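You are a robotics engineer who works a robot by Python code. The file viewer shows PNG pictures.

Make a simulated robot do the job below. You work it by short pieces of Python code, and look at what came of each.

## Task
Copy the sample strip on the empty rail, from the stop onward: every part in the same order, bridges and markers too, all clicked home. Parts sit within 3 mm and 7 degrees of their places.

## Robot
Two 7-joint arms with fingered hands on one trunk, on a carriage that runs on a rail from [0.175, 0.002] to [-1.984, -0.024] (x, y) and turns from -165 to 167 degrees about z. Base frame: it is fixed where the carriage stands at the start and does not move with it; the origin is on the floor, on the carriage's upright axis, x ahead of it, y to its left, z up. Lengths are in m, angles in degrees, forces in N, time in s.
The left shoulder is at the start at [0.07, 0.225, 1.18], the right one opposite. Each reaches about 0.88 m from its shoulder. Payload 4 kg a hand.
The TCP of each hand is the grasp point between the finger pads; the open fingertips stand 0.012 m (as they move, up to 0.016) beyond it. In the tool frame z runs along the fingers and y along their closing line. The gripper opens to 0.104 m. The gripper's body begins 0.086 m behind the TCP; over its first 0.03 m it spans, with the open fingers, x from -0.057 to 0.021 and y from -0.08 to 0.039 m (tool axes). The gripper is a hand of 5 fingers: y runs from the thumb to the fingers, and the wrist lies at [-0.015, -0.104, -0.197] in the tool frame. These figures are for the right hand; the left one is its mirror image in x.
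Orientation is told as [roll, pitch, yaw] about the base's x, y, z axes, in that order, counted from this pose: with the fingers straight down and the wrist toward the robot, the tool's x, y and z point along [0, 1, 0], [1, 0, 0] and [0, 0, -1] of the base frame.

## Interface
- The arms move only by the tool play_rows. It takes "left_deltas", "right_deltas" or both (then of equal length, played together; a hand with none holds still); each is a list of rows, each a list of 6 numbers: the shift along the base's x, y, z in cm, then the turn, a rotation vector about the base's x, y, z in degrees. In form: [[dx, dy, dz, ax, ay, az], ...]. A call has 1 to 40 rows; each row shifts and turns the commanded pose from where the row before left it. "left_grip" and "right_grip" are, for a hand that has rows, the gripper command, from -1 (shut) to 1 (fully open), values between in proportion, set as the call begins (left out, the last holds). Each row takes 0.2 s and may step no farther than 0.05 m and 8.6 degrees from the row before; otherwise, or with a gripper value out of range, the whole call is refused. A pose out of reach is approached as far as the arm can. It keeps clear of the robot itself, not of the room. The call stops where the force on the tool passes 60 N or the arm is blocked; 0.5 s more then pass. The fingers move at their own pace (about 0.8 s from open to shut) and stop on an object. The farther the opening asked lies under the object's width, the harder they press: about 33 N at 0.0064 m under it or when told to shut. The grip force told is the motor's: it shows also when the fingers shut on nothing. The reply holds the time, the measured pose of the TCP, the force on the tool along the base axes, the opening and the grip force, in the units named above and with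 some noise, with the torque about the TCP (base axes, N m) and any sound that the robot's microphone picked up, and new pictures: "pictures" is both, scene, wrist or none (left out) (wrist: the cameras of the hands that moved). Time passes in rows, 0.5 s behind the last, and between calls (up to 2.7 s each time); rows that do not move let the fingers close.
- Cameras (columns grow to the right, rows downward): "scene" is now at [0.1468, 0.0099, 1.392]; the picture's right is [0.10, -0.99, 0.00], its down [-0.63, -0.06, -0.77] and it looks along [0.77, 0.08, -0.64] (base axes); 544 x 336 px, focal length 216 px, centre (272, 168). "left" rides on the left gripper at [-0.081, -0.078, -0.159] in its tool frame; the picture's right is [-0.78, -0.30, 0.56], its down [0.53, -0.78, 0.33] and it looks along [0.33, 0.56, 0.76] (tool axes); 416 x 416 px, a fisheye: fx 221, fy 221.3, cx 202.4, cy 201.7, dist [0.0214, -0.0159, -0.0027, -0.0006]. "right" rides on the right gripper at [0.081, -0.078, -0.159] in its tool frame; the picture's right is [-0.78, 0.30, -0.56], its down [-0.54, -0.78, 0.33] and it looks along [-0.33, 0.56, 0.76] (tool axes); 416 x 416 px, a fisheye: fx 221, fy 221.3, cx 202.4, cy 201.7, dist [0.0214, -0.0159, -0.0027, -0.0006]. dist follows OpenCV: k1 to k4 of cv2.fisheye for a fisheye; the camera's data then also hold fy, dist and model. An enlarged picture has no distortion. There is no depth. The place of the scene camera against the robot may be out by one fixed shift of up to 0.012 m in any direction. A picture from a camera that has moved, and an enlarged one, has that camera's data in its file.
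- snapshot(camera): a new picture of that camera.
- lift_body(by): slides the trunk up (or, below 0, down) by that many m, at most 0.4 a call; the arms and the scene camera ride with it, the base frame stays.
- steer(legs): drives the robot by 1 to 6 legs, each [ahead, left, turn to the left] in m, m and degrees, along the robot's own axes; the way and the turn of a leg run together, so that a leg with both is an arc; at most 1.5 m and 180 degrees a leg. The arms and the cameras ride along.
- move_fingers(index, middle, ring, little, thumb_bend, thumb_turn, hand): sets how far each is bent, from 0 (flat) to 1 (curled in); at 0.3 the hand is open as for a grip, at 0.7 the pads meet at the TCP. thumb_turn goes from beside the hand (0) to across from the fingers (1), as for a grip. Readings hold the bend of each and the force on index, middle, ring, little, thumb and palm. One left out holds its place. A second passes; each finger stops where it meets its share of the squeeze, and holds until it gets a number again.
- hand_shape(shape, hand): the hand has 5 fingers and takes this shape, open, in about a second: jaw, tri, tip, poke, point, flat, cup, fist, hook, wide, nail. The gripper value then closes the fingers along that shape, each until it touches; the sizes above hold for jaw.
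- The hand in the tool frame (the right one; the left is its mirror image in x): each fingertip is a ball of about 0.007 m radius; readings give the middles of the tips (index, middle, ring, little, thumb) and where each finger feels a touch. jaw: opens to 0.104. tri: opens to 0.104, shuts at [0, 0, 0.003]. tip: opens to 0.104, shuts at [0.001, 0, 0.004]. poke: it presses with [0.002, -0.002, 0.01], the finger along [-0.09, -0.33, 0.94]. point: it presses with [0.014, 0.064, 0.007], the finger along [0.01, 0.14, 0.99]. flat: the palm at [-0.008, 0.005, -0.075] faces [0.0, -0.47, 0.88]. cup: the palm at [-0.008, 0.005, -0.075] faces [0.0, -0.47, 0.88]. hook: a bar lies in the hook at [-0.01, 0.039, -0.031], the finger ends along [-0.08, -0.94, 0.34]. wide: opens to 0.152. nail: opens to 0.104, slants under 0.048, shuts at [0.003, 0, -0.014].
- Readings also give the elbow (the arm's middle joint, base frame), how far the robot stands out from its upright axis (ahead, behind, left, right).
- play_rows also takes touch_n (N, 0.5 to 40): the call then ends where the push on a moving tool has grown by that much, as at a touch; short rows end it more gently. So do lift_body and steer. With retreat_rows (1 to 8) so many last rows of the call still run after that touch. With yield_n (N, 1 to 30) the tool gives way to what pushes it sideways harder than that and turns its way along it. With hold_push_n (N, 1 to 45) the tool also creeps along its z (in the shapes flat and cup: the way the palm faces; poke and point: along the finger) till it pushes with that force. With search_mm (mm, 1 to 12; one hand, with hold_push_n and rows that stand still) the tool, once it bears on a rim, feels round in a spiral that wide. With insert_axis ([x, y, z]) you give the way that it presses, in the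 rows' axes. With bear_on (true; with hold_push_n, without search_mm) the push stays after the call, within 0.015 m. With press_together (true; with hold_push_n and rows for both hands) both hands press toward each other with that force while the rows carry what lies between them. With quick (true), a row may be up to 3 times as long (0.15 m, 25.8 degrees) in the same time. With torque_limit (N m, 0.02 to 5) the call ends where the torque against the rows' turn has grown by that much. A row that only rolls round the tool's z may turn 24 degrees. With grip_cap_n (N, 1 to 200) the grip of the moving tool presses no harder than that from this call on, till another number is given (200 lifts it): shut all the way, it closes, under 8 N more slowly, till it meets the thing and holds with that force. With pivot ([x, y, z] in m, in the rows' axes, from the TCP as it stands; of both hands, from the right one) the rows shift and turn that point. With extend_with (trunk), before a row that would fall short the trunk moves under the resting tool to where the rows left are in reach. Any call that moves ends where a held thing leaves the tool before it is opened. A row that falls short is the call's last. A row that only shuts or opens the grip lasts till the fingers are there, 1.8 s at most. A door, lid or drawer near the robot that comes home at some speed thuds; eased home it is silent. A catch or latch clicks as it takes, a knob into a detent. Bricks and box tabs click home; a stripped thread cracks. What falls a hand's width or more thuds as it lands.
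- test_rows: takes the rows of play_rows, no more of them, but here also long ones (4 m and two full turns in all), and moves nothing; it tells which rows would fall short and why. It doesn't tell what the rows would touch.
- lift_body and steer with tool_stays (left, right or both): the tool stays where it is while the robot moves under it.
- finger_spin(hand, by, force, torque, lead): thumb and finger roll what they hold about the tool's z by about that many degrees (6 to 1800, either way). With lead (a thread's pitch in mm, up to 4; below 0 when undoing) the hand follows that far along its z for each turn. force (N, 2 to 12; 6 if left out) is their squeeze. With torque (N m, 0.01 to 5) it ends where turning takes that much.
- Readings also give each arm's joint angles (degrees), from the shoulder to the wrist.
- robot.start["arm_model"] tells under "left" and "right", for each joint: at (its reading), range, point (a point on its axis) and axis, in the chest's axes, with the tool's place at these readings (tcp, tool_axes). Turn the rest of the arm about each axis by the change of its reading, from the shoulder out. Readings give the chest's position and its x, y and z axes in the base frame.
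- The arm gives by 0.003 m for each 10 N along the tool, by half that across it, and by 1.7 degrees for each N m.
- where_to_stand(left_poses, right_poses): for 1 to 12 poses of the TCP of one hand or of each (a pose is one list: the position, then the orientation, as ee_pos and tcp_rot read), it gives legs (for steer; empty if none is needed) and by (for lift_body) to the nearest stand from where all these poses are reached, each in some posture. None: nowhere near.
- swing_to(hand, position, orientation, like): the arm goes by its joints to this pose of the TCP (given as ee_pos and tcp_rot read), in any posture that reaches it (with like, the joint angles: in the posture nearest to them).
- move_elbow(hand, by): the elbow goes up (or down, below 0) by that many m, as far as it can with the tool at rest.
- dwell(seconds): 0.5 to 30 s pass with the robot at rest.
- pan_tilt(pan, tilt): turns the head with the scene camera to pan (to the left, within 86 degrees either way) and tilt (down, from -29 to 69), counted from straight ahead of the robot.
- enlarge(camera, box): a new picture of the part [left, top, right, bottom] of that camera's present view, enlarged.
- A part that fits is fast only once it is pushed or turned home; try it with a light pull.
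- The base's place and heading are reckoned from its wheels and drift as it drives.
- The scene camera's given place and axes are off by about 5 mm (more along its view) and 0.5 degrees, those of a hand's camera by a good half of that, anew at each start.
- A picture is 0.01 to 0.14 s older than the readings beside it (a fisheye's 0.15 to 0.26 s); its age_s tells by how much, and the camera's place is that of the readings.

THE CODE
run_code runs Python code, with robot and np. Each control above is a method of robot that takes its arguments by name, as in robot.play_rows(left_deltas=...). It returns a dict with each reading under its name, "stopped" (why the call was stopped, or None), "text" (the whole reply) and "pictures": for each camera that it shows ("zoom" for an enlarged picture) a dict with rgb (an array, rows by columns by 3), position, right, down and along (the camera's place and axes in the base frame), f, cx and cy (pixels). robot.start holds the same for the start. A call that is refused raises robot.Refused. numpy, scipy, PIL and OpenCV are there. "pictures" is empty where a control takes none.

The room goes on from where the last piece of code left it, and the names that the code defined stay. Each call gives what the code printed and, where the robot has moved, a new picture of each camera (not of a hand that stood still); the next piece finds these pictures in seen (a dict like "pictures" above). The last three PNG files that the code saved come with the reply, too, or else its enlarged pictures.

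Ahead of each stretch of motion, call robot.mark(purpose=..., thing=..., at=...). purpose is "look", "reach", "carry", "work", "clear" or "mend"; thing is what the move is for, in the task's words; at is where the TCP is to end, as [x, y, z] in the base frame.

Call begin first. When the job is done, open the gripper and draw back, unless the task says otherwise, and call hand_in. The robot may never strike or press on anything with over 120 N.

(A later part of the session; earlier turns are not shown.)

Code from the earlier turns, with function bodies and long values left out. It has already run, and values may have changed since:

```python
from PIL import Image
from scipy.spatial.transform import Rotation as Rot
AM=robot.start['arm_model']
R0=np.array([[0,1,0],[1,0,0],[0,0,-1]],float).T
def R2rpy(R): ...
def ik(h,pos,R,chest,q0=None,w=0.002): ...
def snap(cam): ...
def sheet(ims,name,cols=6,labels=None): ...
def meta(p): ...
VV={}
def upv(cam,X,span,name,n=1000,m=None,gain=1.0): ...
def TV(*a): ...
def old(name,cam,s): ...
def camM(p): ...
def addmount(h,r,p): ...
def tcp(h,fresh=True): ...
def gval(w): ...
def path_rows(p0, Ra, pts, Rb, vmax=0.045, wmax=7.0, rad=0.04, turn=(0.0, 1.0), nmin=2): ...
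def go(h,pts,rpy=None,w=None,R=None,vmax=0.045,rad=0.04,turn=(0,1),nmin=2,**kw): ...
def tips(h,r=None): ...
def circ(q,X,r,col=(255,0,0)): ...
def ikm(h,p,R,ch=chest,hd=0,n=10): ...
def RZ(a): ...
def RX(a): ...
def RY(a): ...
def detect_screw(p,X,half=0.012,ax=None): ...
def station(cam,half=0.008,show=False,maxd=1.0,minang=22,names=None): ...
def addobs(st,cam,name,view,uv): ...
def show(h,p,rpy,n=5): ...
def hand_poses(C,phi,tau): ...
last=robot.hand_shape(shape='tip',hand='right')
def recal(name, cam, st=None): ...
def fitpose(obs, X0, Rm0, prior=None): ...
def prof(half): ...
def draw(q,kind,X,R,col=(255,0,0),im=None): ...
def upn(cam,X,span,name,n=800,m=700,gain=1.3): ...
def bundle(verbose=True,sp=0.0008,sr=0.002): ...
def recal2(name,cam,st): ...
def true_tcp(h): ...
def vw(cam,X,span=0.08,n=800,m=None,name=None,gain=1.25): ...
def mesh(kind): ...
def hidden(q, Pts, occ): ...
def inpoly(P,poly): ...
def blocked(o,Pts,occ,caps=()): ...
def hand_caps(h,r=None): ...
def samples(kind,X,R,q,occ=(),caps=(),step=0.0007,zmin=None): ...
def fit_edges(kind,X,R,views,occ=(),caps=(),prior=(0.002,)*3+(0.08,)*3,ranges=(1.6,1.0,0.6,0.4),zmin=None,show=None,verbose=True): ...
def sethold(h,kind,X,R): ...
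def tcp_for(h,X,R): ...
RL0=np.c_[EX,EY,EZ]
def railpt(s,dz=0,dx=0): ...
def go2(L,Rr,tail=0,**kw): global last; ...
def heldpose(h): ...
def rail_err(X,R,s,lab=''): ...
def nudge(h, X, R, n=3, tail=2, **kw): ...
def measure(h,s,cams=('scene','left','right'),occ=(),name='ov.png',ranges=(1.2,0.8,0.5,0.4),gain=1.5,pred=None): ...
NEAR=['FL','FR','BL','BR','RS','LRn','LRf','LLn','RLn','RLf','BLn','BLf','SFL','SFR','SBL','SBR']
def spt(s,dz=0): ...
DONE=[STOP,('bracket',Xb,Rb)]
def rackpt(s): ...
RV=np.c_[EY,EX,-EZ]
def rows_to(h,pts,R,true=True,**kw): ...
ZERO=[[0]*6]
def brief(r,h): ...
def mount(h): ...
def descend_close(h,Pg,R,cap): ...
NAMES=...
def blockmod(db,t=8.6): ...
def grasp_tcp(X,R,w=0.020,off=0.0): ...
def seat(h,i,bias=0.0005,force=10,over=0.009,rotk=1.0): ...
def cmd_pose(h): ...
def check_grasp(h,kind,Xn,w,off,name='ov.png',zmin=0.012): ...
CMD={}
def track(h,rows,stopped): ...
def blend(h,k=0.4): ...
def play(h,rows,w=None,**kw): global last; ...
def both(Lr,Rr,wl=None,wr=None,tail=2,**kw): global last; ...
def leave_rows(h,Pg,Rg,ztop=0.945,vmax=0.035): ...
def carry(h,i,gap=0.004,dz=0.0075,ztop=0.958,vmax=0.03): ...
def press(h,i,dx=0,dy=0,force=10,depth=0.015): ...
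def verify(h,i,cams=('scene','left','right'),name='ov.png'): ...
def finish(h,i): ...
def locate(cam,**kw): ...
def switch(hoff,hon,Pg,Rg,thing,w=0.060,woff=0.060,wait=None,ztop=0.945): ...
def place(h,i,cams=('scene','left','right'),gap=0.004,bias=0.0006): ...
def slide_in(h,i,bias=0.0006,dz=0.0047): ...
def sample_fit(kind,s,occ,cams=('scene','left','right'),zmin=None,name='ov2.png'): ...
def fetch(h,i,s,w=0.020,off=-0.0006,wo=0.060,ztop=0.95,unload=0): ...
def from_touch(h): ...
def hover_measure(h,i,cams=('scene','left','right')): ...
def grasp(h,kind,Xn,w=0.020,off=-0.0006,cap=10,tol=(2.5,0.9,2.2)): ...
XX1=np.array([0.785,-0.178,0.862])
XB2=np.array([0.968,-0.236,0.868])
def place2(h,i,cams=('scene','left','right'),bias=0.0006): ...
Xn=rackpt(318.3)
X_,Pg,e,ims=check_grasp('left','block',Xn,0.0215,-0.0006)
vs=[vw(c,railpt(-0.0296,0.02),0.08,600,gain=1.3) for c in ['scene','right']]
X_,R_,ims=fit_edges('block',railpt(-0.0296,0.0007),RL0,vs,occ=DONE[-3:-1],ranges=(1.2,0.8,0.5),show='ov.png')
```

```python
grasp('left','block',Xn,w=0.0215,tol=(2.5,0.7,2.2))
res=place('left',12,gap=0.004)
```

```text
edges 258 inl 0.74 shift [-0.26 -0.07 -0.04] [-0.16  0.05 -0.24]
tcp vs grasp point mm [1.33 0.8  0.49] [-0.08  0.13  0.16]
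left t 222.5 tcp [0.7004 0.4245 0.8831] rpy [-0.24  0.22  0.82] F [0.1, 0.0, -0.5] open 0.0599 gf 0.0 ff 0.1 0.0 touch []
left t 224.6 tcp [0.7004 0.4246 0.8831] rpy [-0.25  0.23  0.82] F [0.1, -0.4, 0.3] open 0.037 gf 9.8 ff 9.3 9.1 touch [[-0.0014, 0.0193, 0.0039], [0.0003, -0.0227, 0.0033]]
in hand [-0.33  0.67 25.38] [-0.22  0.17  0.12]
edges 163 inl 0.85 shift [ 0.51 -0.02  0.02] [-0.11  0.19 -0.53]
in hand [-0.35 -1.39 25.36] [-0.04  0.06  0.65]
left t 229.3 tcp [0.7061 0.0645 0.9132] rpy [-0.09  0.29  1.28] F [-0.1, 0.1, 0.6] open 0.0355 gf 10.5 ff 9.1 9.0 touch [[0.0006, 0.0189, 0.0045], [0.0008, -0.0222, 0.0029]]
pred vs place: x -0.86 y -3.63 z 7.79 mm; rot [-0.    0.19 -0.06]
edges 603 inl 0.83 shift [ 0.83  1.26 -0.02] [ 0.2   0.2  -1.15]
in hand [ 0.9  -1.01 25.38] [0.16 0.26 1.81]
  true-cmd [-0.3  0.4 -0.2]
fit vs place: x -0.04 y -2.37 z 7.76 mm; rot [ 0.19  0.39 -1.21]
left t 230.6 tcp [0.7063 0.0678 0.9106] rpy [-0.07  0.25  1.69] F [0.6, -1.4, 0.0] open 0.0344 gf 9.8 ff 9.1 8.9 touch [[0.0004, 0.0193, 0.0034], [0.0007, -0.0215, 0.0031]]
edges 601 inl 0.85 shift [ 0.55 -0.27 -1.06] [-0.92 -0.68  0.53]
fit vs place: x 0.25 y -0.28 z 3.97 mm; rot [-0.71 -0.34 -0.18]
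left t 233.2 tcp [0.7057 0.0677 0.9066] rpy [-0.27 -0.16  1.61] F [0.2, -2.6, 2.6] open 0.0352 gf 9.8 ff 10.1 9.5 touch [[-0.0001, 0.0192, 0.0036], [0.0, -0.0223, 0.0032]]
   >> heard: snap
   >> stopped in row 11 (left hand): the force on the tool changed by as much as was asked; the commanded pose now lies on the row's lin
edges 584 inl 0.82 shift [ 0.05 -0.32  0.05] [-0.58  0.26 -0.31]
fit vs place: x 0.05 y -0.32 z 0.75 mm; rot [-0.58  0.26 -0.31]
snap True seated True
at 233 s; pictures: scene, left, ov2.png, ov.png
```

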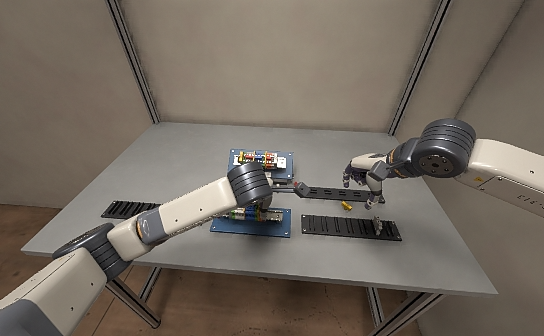

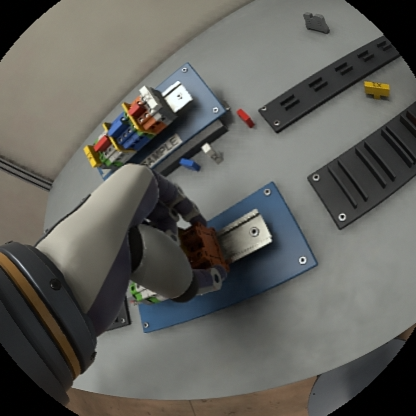

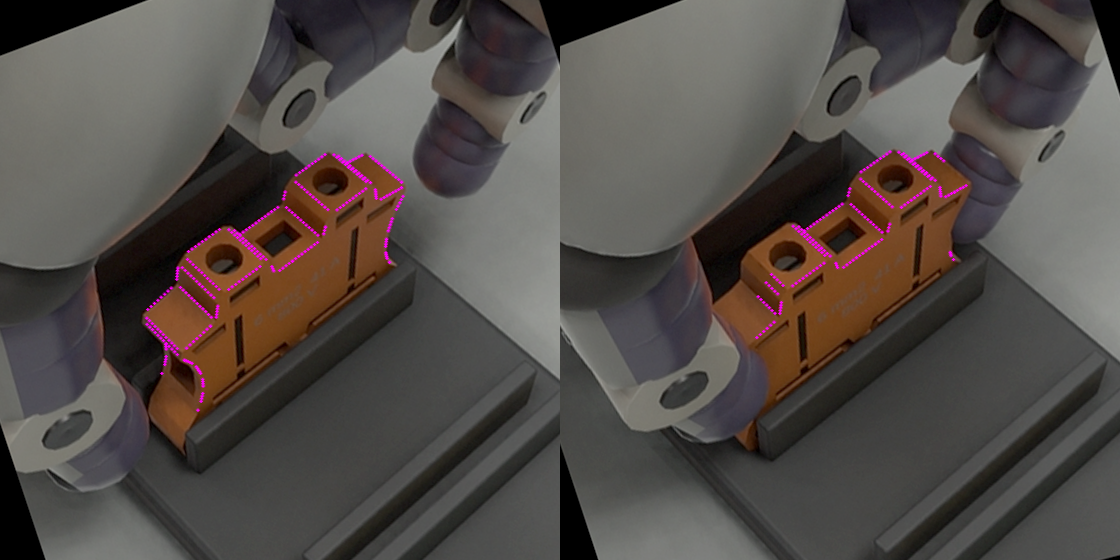

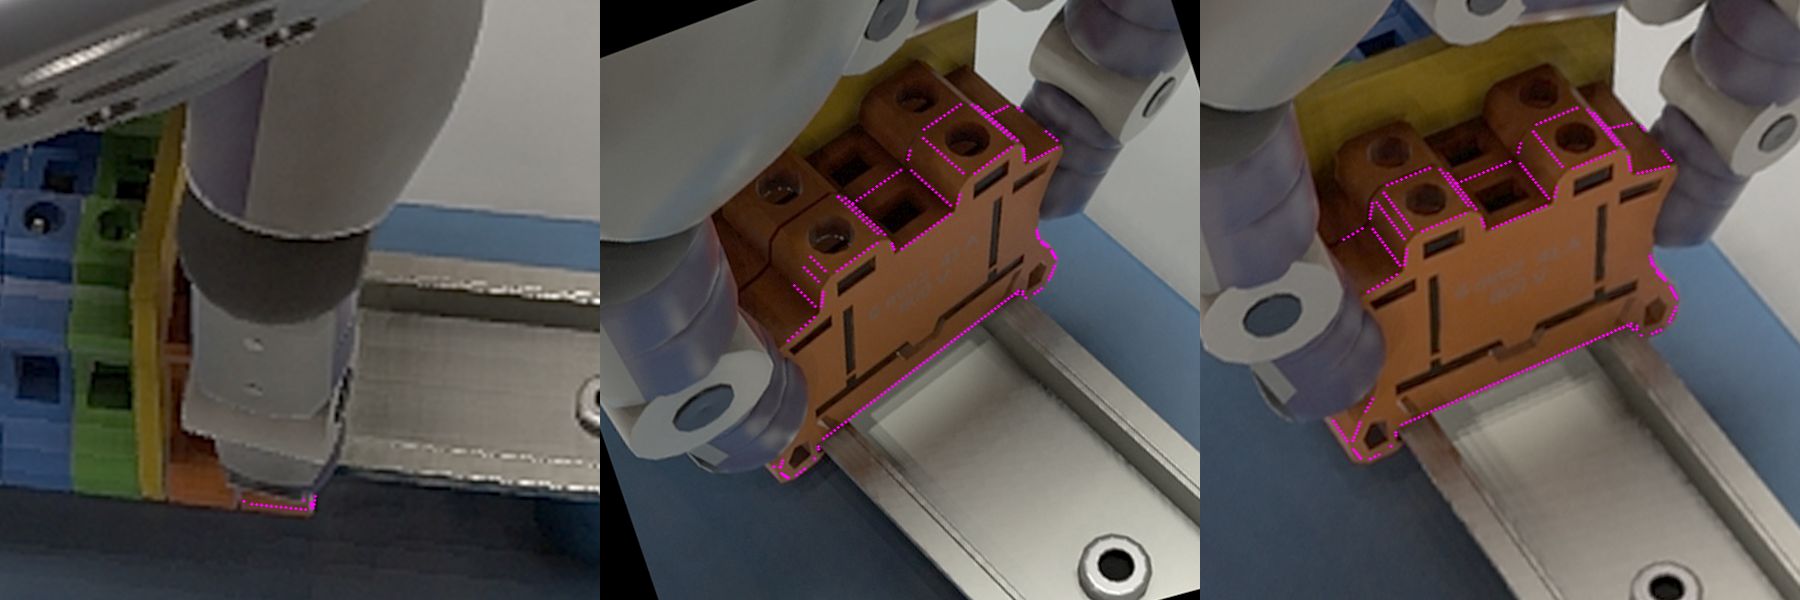

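```python
LOOSE={'blue':([0.845,0.075,0.862],0.06),'x2':([0.829,0.038,0.868],0.06),'red3':([0.856,-0.023,0.862],0.06),'x1':(XX1,0.07),'b2':(XB2,0.08)}
for c in ['scene','left','right']: locate(c)
for n,(X,sp) in LOOSE.items():
    for c in ['scene','left','right']:
        try: vw(c,np.array(X),sp,600,name=n+'_'+c+'B',gain=1.5 if n=='b2' else 1.1)
        except Exception as ex: print(n,c,ex)
Xn=rackpt(-357.6);Pg=grasp_tcp(Xn,RL0,w=0.021,off=0.0003)
switch('left','right',Pg,RV,NAMES[13],woff=0.058,ztop=0.95)
X_,Pg,e,ims=check_grasp('right','block',Xn,0.020,-0.0006);blend('right');locate('left');blend('left');sheet(ims,'ov2.png',1)
sheet([VV[n+'_'+c+'B']['rgb'] for n in ['b2','x1'] for c in ['scene','left','right']],'ov.png',3)
```

```text
17 rows
left t 237.6 tcp [0.7002 0.4119 0.9994] rpy [  0.08   0.33 -29.74] F [0.3, 0.0, 0.7] open 0.0594 gf 0.1 ff 0.1 0.0 touch []
right t 237.6 tcp [ 0.7096 -0.2521  0.8821] rpy [-0.04  0.24  0.38] F [0.3, 0.6, -0.7] open 0.0601 gf 0.0 ff 0.0 0.0 touch []
edges 258 inl 0.79 shift [-0.2  -0.31  0.08] [ 0.4  -0.05  0.23]
tcp vs grasp point mm [ 1.26 -0.48 -0.68] [-0.06  0.25 -0.19]
  true-cmd [ 1.1 -1.7 -1.6]
  true-cmd [-0.1  1.5 -1.6]
at 238 s; pictures: scene, right, left, ov2.png, ov.png
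```

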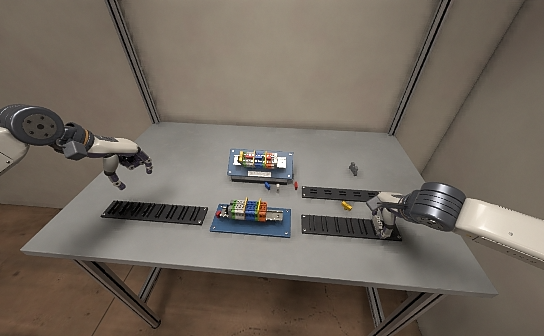

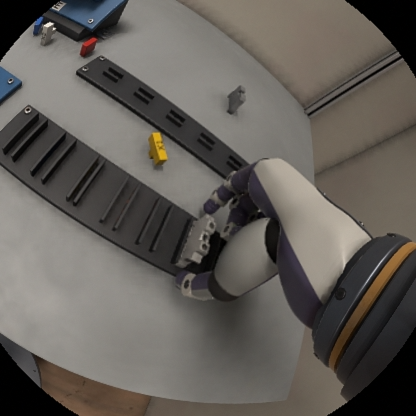

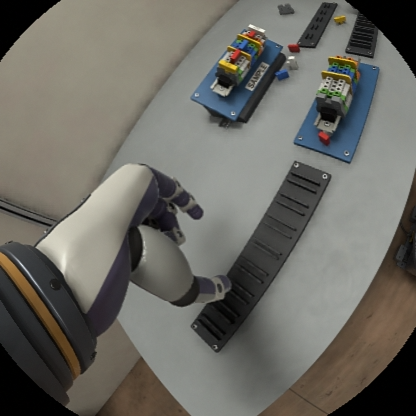

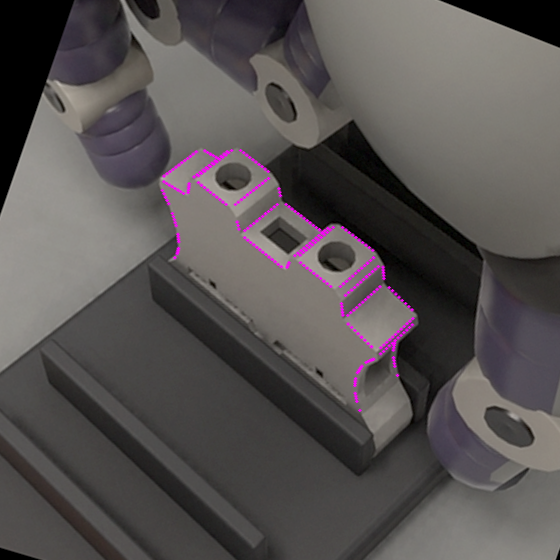

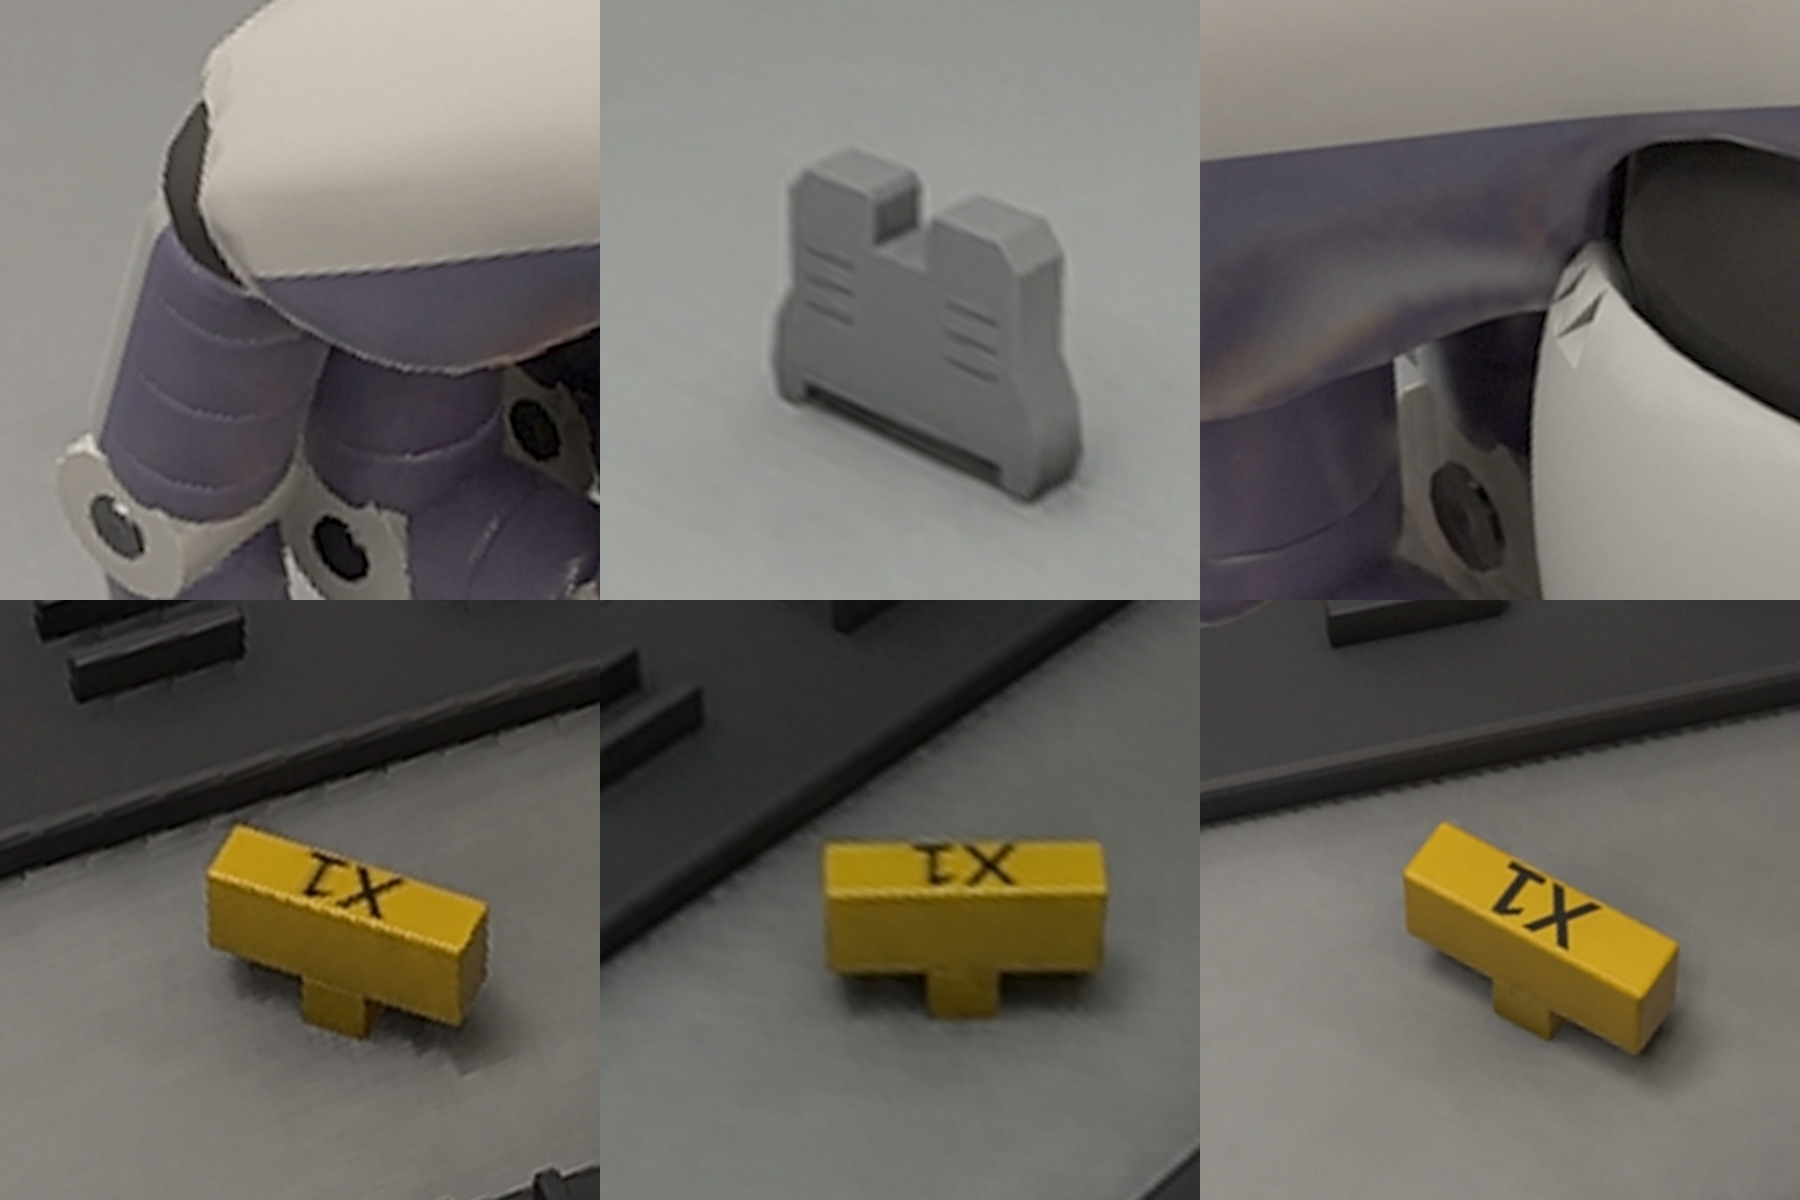

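```python
locate('scene')
for c in ['scene','right']: vw(c,XB2,0.08,600,name='b2_'+c+'C',gain=1.5)
grasp('right','block',Xn,tol=(2.5,0.9,2.5))
res=place('right',13,gap=0.005)
sheet([VV[k]['rgb'] for k in ['b2_sceneC','b2_leftB','b2_rightC']],'ov2.png',3)
```

```text
edges 258 inl 0.79 shift [-0.21 -0.3   0.08] [ 0.39 -0.04  0.21]
tcp vs grasp point mm [ 1.26 -0.49 -0.68] [-0.06  0.25 -0.19]
right t 239.7 tcp [ 0.7096 -0.2519  0.8822] rpy [-0.03  0.24  0.41] F [0.7, -0.6, 0.7] open 0.0366 gf 9.9 ff 9.0 8.9 touch [[-0.0002, 0.0194, 0.0043], [-0.0001, -0.0222, 0.0032]]
in hand [ 0.78 -0.93 23.31] [-0.23  0.04 -0.15]
edges 170 inl 0.88 shift [0.27 0.08 0.01] [-0.03 -0.6  -0.39]
in hand [ 0.86 -1.33 23.3 ] [-0.83  0.01  0.24]
right t 243.7 tcp [0.7062 0.0554 0.9113] rpy [-0.13  0.93  0.9 ] F [-0.9, 0.3, -0.1] open 0.0373 gf 9.6 ff 9.2 9.2 touch [[0.0008, 0.0185, 0.0043], [0.0002, -0.022, 0.0025]]
pred vs place: x -0.36 y -4.61 z 7.48 mm; rot [-0.13 -0.01  0.02]
edges 457 inl 0.81 shift [ 0.2  -0.06  0.39] [0.17 0.78 0.76]
in hand [ 0.8  -1.76 22.9 ] [-0.05  0.17 -0.52]
  true-cmd [ 0.2  0.5 -0.5]
fit vs place: x -0.16 y -4.67 z 7.87 mm; rot [0.04 0.78 0.78]
right t 244.8 tcp [0.7063 0.0597 0.9082] rpy [-0.02  0.43  0.42] F [0.0, 0.0, -0.5] open 0.0373 gf 10.1 ff 9.1 9.1 touch [[0.0001, 0.0194, 0.0042], [-0.0006, -0.0218, 0.0016]]
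edges 435 inl 0.82 shift [-0.07 -0.01  0.05] [-0.07  0.1  -0.22]
fit vs place: x -0.60 y -0.23 z 5.53 mm; rot [0.09 0.4  0.1 ]
right t 247.4 tcp [0.7075 0.0599 0.9041] rpy [-0.05  0.33  0.45] F [0.2, -0.9, 4.4] open 0.0368 gf 9.8 ff 9.5 9.4 touch [[-0.0001, 0.0184, 0.0039], [-0.0004, -0.0218, 0.0027]]
   >> heard: snap
   >> stopped in row 11 (right hand): the force on the tool changed by as much as was asked; the commanded pose now lies on the row's li
edges 392 inl 0.85 shift [ 0.06  0.27 -0.04] [ 0.77  0.13 -0.26]
fit vs place: x 0.06 y 0.27 z 0.66 mm; rot [ 0.77  0.13 -0.26]
snap True seated True
at 247 s; pictures: scene, right, ov.png, ov2.png
```

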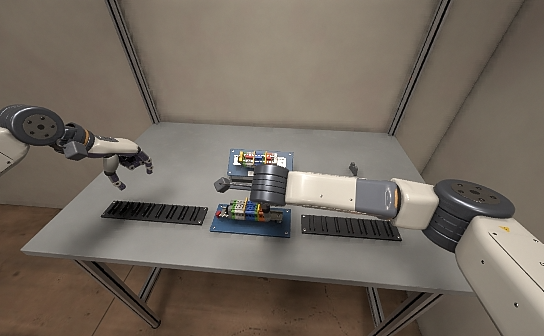

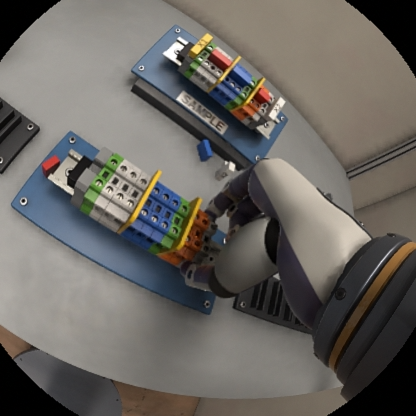

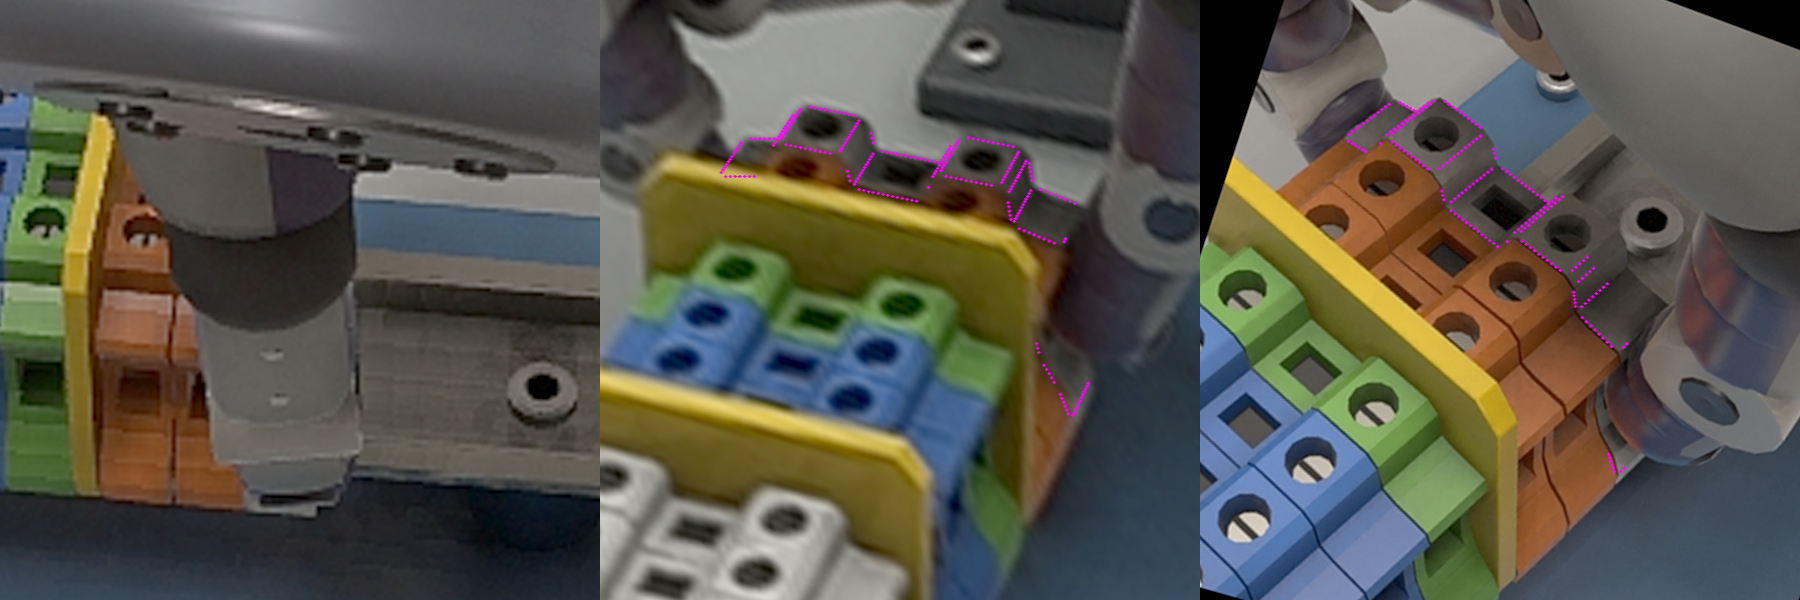

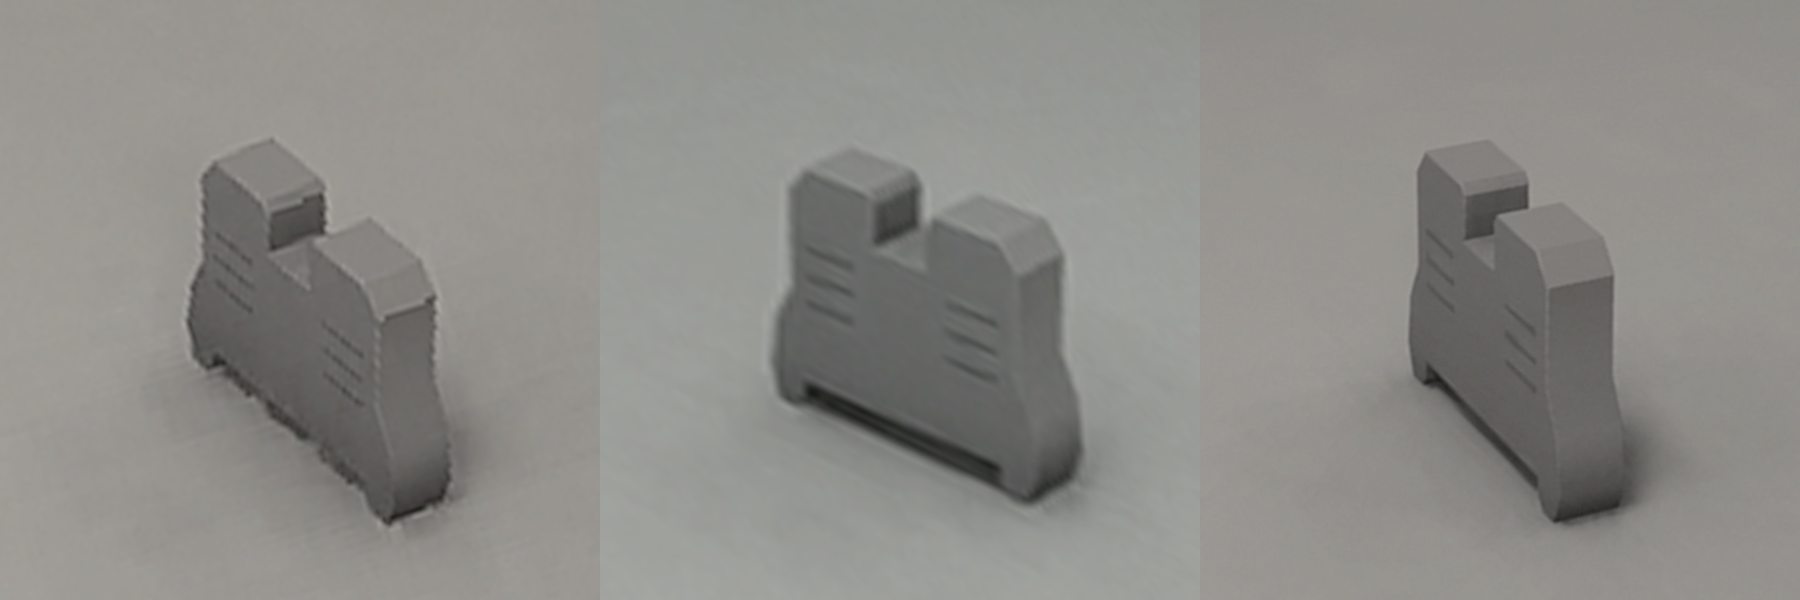

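```python
a=TV('b2_sceneC',(218,162),'b2_leftB',(208,170),'b2_rightC',(228,152));b=TV('b2_sceneC',(369,283),'b2_leftB',(403,243),'b2_rightC',(337,252));print(a,b)
ex=a[0]-b[0];yw=np.degrees(np.arctan2(ex[1],ex[0]));R_=RZ(yw);X_=(a[0]+b[0])/2-R_@[0,0.0048,0.0363]
XB,RB,_=fit_edges('bracket',X_,R_,[VV[k] for k in ['b2_sceneC','b2_leftB','b2_rightC']],prior=(0.002,)*3+(0.002,0.002,0.05),show='ov.png');print(XB,np.degrees(Rot.from_matrix(RB).as_rotvec()))
def tool_of(R): return np.c_[R[:,1],R[:,0],-R[:,2]]
RB=RZ(np.degrees(Rot.from_matrix(RB).as_rotvec())[2])
Pg=grasp_tcp(XB,RB,w=0.023,off=-0.0003);P,R=CMD['right']
rows=ZERO*2+path_rows(P,R,[[P[0],P[1],0.965],[Pg[0],Pg[1],0.965],Pg+[0,0,0.042]],tool_of(RB),vmax=0.028,rad=0.035,turn=(0.15,0.8))
print(len(rows),robot.test_rows(right_deltas=rows+[[0,0,-4.2,0,0,0]])['text'])
```

```text
(array([ 0.9786, -0.2283,  0.8853]), [0.2, 0.4, 0.3]) (array([ 0.9458, -0.2369,  0.8854]), [0.5, 0.4, 0.3])
edges 1140 inl 0.88 shift [ 0.74  0.1  -0.21] [-0.11  0.06 -0.24]
[ 0.9641 -0.2369  0.8488] [-0.1222  0.0475 14.3759]
22 right hand would fall short: row 19, 20 (row 19: joint 7 at its end (1 is at the shoulder); short by 0.006 m and 0.0 degrees; another posture of the arm reaches the last pose; with extend_with the robot looks for a place from which the rows are in reach)
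right fingertips at the last pose, as now bent (base frame): [[0.987, -0.231, 0.873], [0.964, -0.245, 0.936], [0.967, -0.262, 0.942], [0.968, -0.274, 0.947], [0.938, -0.244, 0.874]]
at 247 s; pictures: scene, ov.png
```

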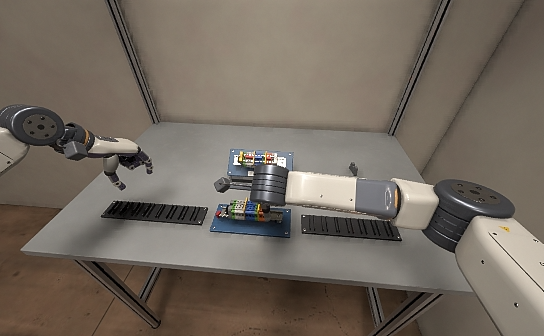

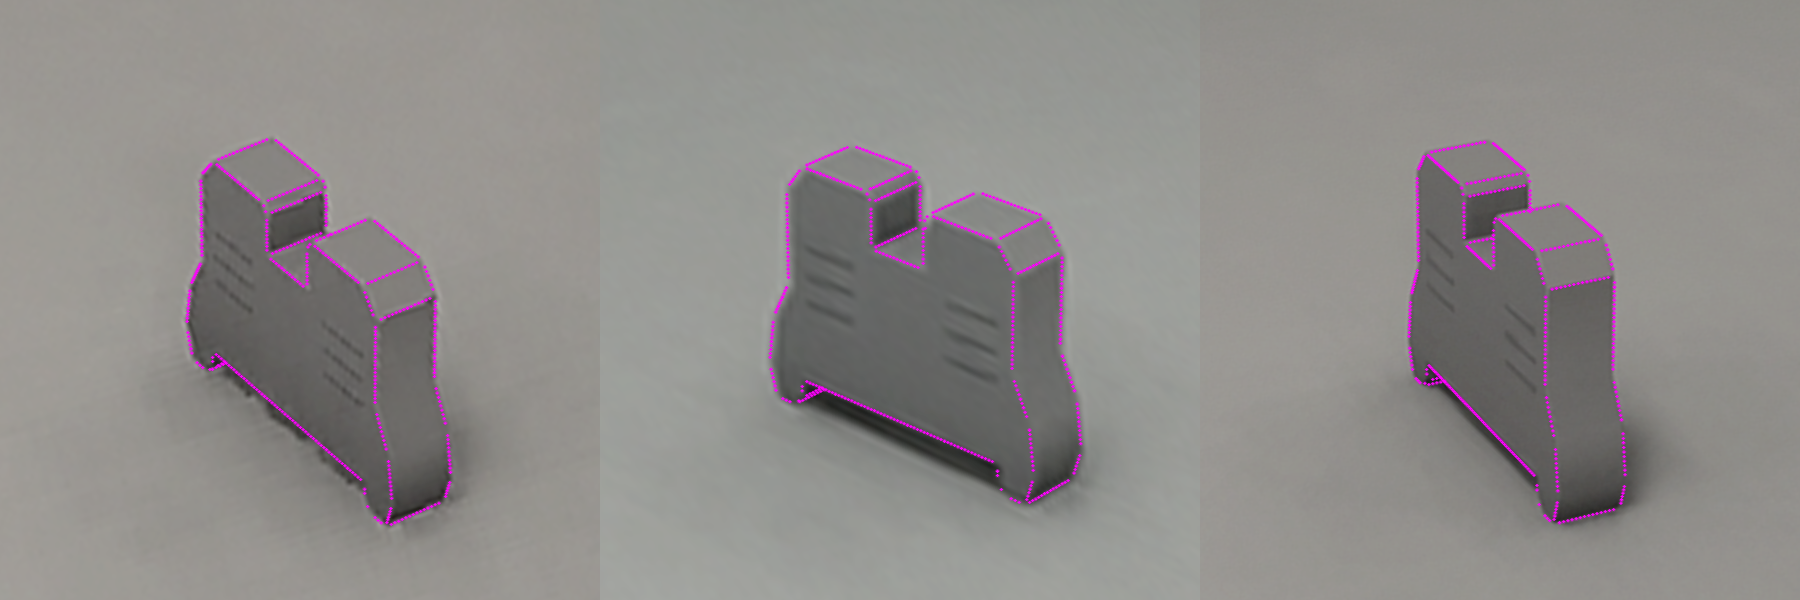

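```python
chest=np.array(last['chest position'])
for roll,pitch in [(0,0),(12,0),(-12,0),(20,0),(0,-6),(0,6),(12,-5)]:
    Rg=RB@RX(roll)@RY(pitch)@R0;Pg=XB+RB@[0,-0.0003,0.023]-Rg@[0,-0.001,0.0037]
    rows=ZERO*2+path_rows(P,R,[[P[0],P[1],0.965],[Pg[0],Pg[1],0.965],Pg],Rg,vmax=0.028,rad=0.035,turn=(0.15,0.8))
    t=robot.test_rows(right_deltas=rows)['text'].split('\n')[0]
    q,e_=ik('right',Pg,Rg,chest,[75,20,-70,45,-120,55,-150]);print(roll,pitch,t[:150],np.round(q),round(e_,1))
```

```text
0 0 right hand would fall short: row 20, 21 (row 20: joint 7 at its end (1 is at the shoulder); short by 0.02 m and 0.0 degrees; another posture of the ar [  84.   24. -101.   42.  -90.   39. -172.] 10.4
12 0 right hand would fall short: row 19, 20, 21, 22 (row 19: joint 7 at its end (1 is at the shoulder); short by 0.022 m and 1.0 degrees; another posture  [  79.   28.  -89.   43.  -90.   40. -172.] 27.1
-12 0 every row is in reach [  77.   21.  -82.   42. -118.   48. -170.] 0.0
20 0 right hand would fall short: row 18, 19, 20, 21, 22, 24 (row 18: joint 7 at its end (1 is at the shoulder); short by 0.008 m and 1.0 degrees; the last [  75.   29.  -80.   44.  -90.   42. -172.] 38.0
0 -6 right hand would fall short: row 24 (row 24: joint 7 at its end (1 is at the shoulder); short by 0.003 m and 0.0 degrees; another posture of the arm r [  83.   27. -101.   45.  -90.   32. -172.] 1.8
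0 6 right hand would fall short: row 19, 20, 21 (row 19: joint 7 at its end (1 is at the shoulder); short by 0.015 m and 1.0 degrees; another posture of t [  84.   21. -101.   38.  -90.   44. -172.] 20.2
12 -5 right hand would fall short: row 19, 20, 21, 22 (row 19: joint 7 at its end (1 is at the shoulder); short by 0.009 m and 0.0 degrees; another posture  [  78.   30.  -89.   46.  -90.   35. -172.] 20.0
at 247 s; pictures: scene
```

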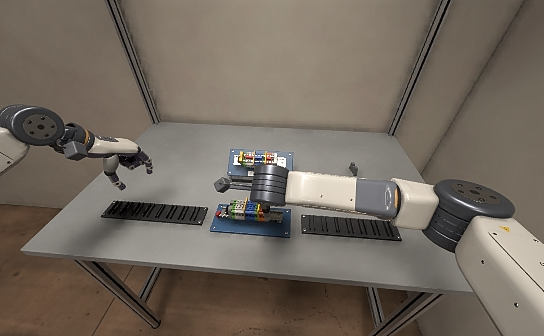

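```python
import inspect
r=snap('scene');Image.fromarray(r['pictures']['scene']['rgb']).resize((1632,1008),Image.BICUBIC).save('s.png')
print(XB,R2rpy(tool_of(RB)));print(AM['right']['range'])
ch=np.array(last['chest position'])
for roll in (0,-12,-16,-20,-25):
  for pitch in (0,-5,-10,-15,5):
    Rg=RB@RX(roll)@RY(pitch)@R0
    Pg=XB+RB@[0,-0.0003,0.023]-Rg@[0,-0.001,0.0037]
    print(roll,pitch,ikm('right',Pg,Rg,ch,n=3))
```

```text
[ 0.9641 -0.2369  0.8488] [ 0.      0.     14.3759]
[[-66.0, 170.0], [-23.0, 147.0], [-147.0, 147.0], [2.0, 144.0], [-164.0, 164.0], [-115.0, 115.0], [-172.0, 172.0]]
0 0 (np.float64(10.4), np.float64(-1.1319713166813017e-08), array([  84.,   24., -101.,   42.,  -90.,   39., -172.]))
0 -5 (np.float64(3.1), np.float64(-1.8174262095271843e-09), array([  83.,   26., -101.,   45.,  -90.,   33., -172.]))
0 -10 (np.float64(0.0), np.float64(-4.002810616818323), array([  82.,   29., -102.,   50.,  -94.,   28., -168.]))
0 -15 (np.float64(0.0), np.float64(-15.485029585173578), array([  86.,   31., -111.,   55.,  -99.,   18., -157.]))
0 5 (np.float64(18.5), np.float64(-1.1909264685527887e-09), array([  84.,   22., -101.,   38.,  -90.,   44., -172.]))
-12 0 (np.float64(0.0), np.float64(-3.7749513359211164), array([  81.,   21.,  -93.,   42., -110.,   45., -168.]))
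-12 -5 (np.float64(0.0), np.float64(-7.951472353361794), array([  77.,   26.,  -85.,   49., -121.,   43., -164.]))
-12 -10 (np.float64(0.0), np.float64(-16.188812918133692), array([  78.,   29.,  -91.,   55., -124.,   36., -156.]))
-12 -15 (np.float64(0.0), np.float64(-33.14644285975109), array([  85.,   30., -108.,   59., -128.,   26., -139.]))
-12 5 (np.float64(2.7), np.float64(-3.1672584555053618e-09), array([  87.,   16., -111.,   34.,  -90.,   44., -172.]))
-16 0 (np.float64(0.0), np.float64(-10.250690594178252), array([  86.,   20., -109.,   44., -105.,   41., -162.]))
-16 -5 (np.float64(0.0), np.float64(-16.444374251092626), array([  84.,   25., -102.,   51., -117.,   39., -156.]))
-16 -10 (np.float64(0.0), np.float64(-28.651857685150503), array([  88.,   27., -113.,   56., -121.,   31., -143.]))
-16 -15 (np.float64(0.0), np.float64(-29.526898697725954), array([  84.,   30., -107.,   60., -134.,   29., -136.]))
-16 5 (np.float64(0.0), np.float64(-1.7422034767956802), array([  85.,   15., -105.,   34., -101.,   47., -170.]))
-20 0 (np.float64(0.0), np.float64(-15.213654101566135), array([  88.,   19., -115.,   45., -107.,   40., -157.]))
-20 -5 (np.float64(0.0), np.float64(-24.79466250580893), array([  90.,   22., -118.,   52., -114.,   35., -147.]))
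-20 -10 (np.float64(0.0), np.float64(-32.49065577966712), array([  88.,   26., -115.,   57., -127.,   33., -139.]))
-20 -15 (np.float64(0.0), np.float64(-23.498344786146674), array([  82.,   30., -104.,   61., -141.,   33., -137.]))
-20 5 (np.float64(0.0), np.float64(-6.159990579556791), array([  86.,   15., -109.,   36., -104.,   47., -166.]))
-25 0 (np.float64(0.0), np.float64(-20.526401559341082), array([  90.,   17., -119.,   46., -112.,   41., -151.]))
-25 -5 (np.float64(0.0), np.float64(-27.30788086775044), array([  90.,   21., -120.,   53., -121.,   38., -143.]))
-25 -10 (np.float64(0.0), np.float64(-30.133619400454563), array([  87.,   25., -113.,   58., -134.,   37., -137.]))
-25 -15 (np.float64(0.0), np.float64(-20.210641808034723), array([  88.,   27., -116.,   62., -144.,   33., -127.]))
-25 5 (np.float64(0.0), np.float64(-11.195037420377673), array([  87.,   13., -114.,   38., -107.,   47., -161.]))
at 247 s; pictures: s.png
```

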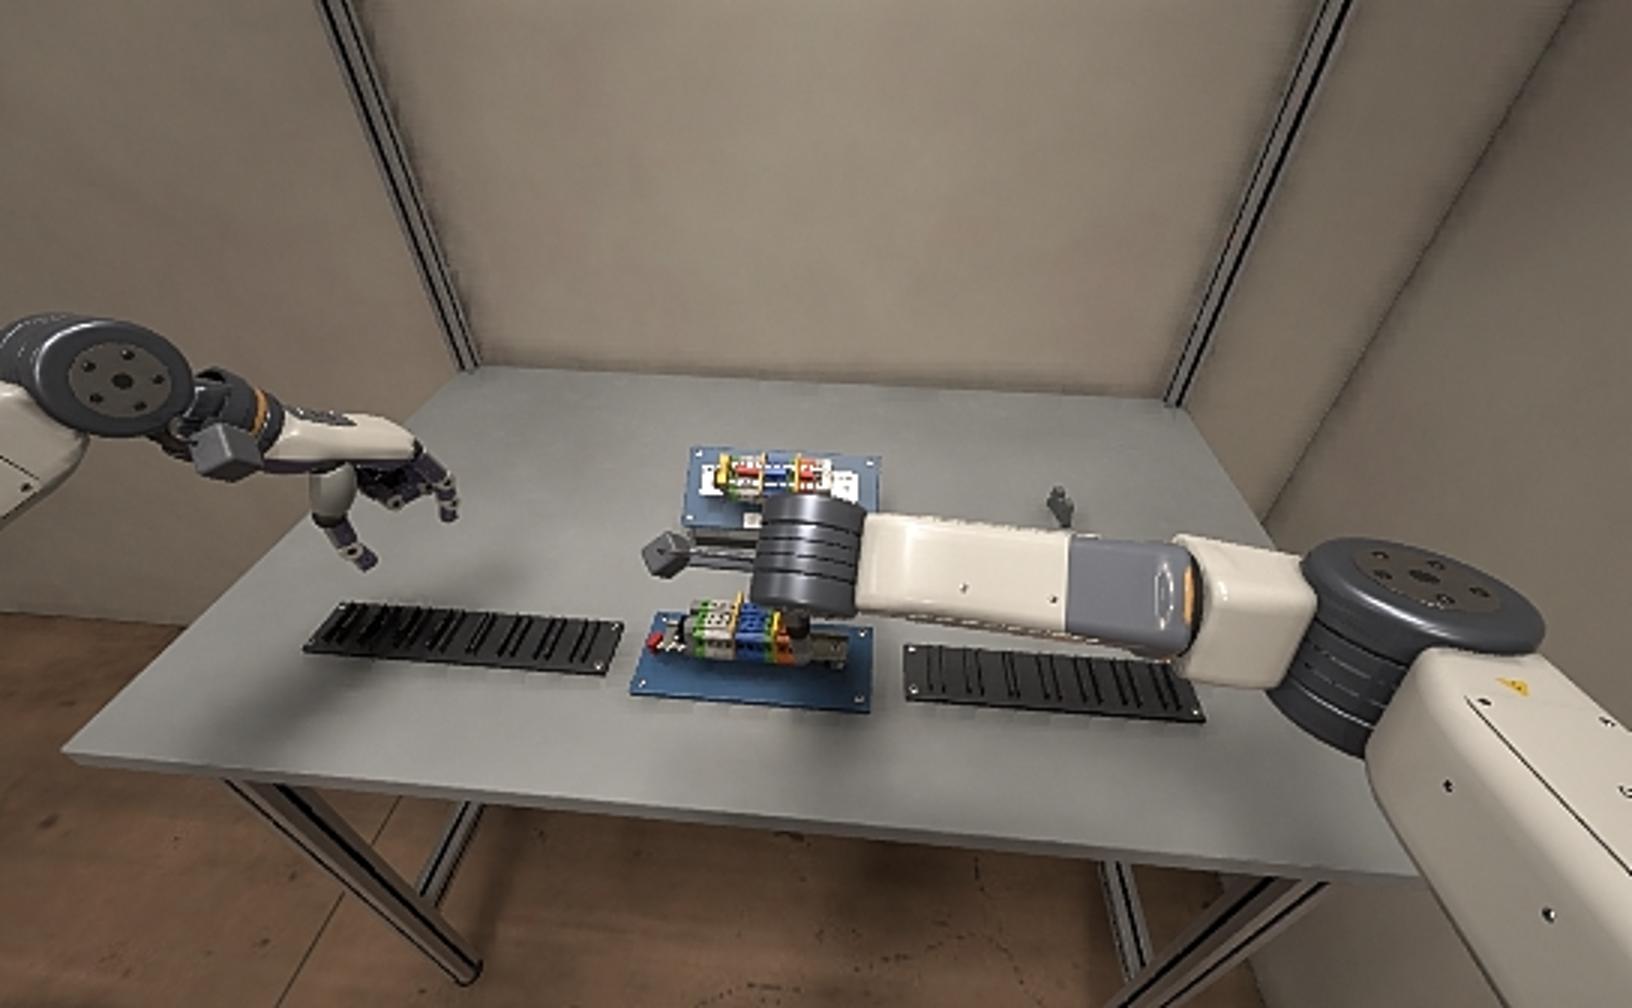

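```python
RgB=RB@RX(-16)@RY(-2)@R0
PgB=XB+RB@[0,-0.0003,0.0235]-RgB@[0,-0.001,0.0037]
P,R=CMD['right'];print(P,PgB)
rows=ZERO*2+path_rows(P,R,[[P[0],P[1],0.968],[PgB[0]-0.01,PgB[1]+0.016,0.968],PgB+[0,0.004,0.035]],RgB,vmax=0.035,rad=0.035,turn=(0.2,0.85))+ZERO*2
t=robot.test_rows(right_deltas=rows);print(t['text'][-400:],len(rows))
```

```text
[0.7066 0.0594 0.9017] [ 0.9648 -0.236   0.8759]
every row is in reach
right fingertips at the last pose, as now bent (base frame): [[0.988, -0.226, 0.909], [0.958, -0.224, 0.971], [0.96, -0.239, 0.982], [0.961, -0.249, 0.99], [0.938, -0.24, 0.909]] 21
at 247 s; pictures: scene
```

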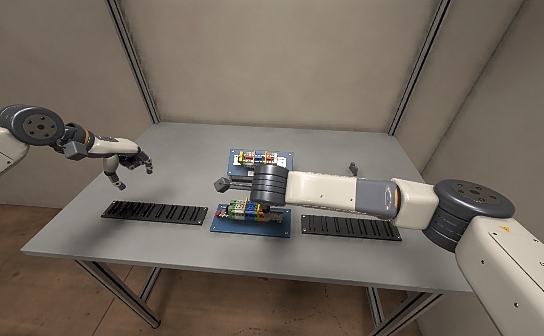

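```python
robot.mark(purpose='reach',thing='second end bracket',at=list(map(float,PgB)))
play('right',rows,w=0.062)
locate('right',names=None);locate('scene');locate('left',names=None)
vs=[vw('right',XB+[0,0,0.02],0.085,600,gain=1.5),vw('scene',XB+[0,0,0.02],0.085,600,gain=1.5)]
X,R,ims=fit_edges('bracket',XB,RB,vs,caps=hand_caps('right'),prior=(0.002,0.002,0.0004,0.003,0.003,0.05),show='ov.png')
print(X,R2rpy(tool_of(R)),true_tcp('right')[0],last['right_joint angles'])
```

```text
right t 252.6 tcp [ 0.9659 -0.2311  0.9121] rpy [-15.74  -1.96  14.91] F [-0.3, -0.5, 0.6] open 0.061 gf 0.0 ff 0.0 0.1 touch []
right located ['BRn', 'BRf'] [-0.1 -1.3 -0.5] [-0.01 -0.    0.  ] res max 0.06
edges 782 inl 0.91 shift [ 0.76  0.2  -0.33] [-0.05 -0.06  0.54]
[ 0.9648 -0.2366  0.8485] [-0.0455 -0.0642 14.9174] [ 0.9658 -0.2325  0.9116] [81.3, 23.6, -86.9, 49.4, -121.4, 49.9, -163.6]
at 253 s; pictures: scene, right, ov.png
```

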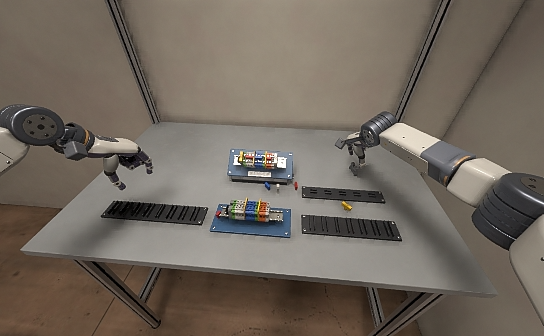

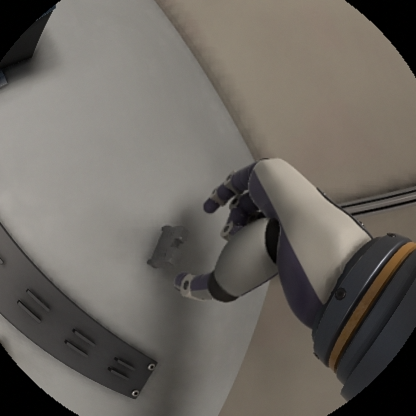

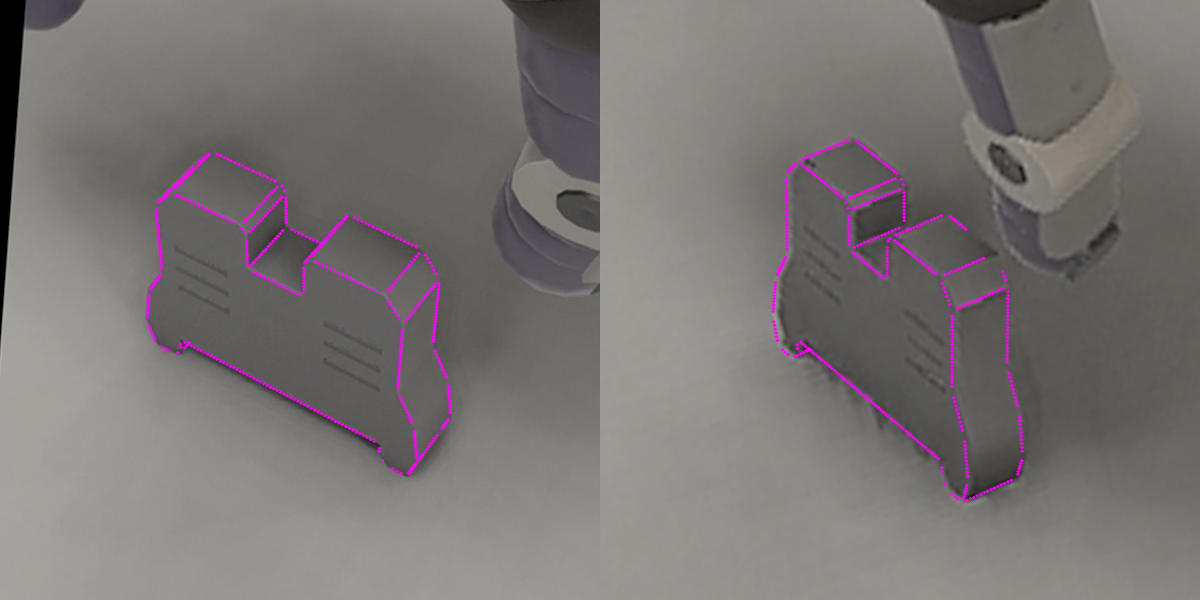

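```python
XB,RB=X.copy(),RZ(14.9)
RgB=RB@RX(-16)@RY(-2)@R0
PgB=XB+RB@[0,-0.0002,0.0240]-RgB@[-0.0004,-0.001,0.0034]
Pt,Rt=true_tcp('right');CMD['right']=(Pt,Rt)
rows=path_rows(Pt,Rt,[PgB],RgB,vmax=0.012)+ZERO*2
play('right',rows)
locate('right',names=None)
vs=[vw('right',XB+[0,0,0.02],0.085,600,gain=1.5),vw('scene',XB+[0,0,0.02],0.085,600,gain=1.5)]
X,R,ims=fit_edges('bracket',XB,RB,vs,caps=hand_caps('right'),prior=(0.002,0.002,0.0004,0.003,0.003,0.02),show='ov.png')
Pt,Rt=true_tcp('right');f=np.array(last['right_fingertips'])
print('tips in bracket frame',[np.round(R.T@(Pt+Rt@f[k]-X)*1000,1) for k in (0,4)])
```

```text
right t 254.1 tcp [ 0.9638 -0.234   0.8755] rpy [-16.01  -1.81  15.33] F [0.6, -0.4, -0.6] open 0.061 gf 0.1 ff 0.1 0.0 touch []
right located ['BRf'] [ 0.9 -0.4  0.5] [-0.01 -0.01  0.01] res max 0.01
edges 569 inl 0.84 shift [-0.08  0.4   0.42] [0.02 0.01 0.29]
tips in bracket frame [array([38.9,  0.3, 24.6]), array([-38.2,   1.4,  23.2])]
at 254 s; pictures: scene, right, ov.png
```

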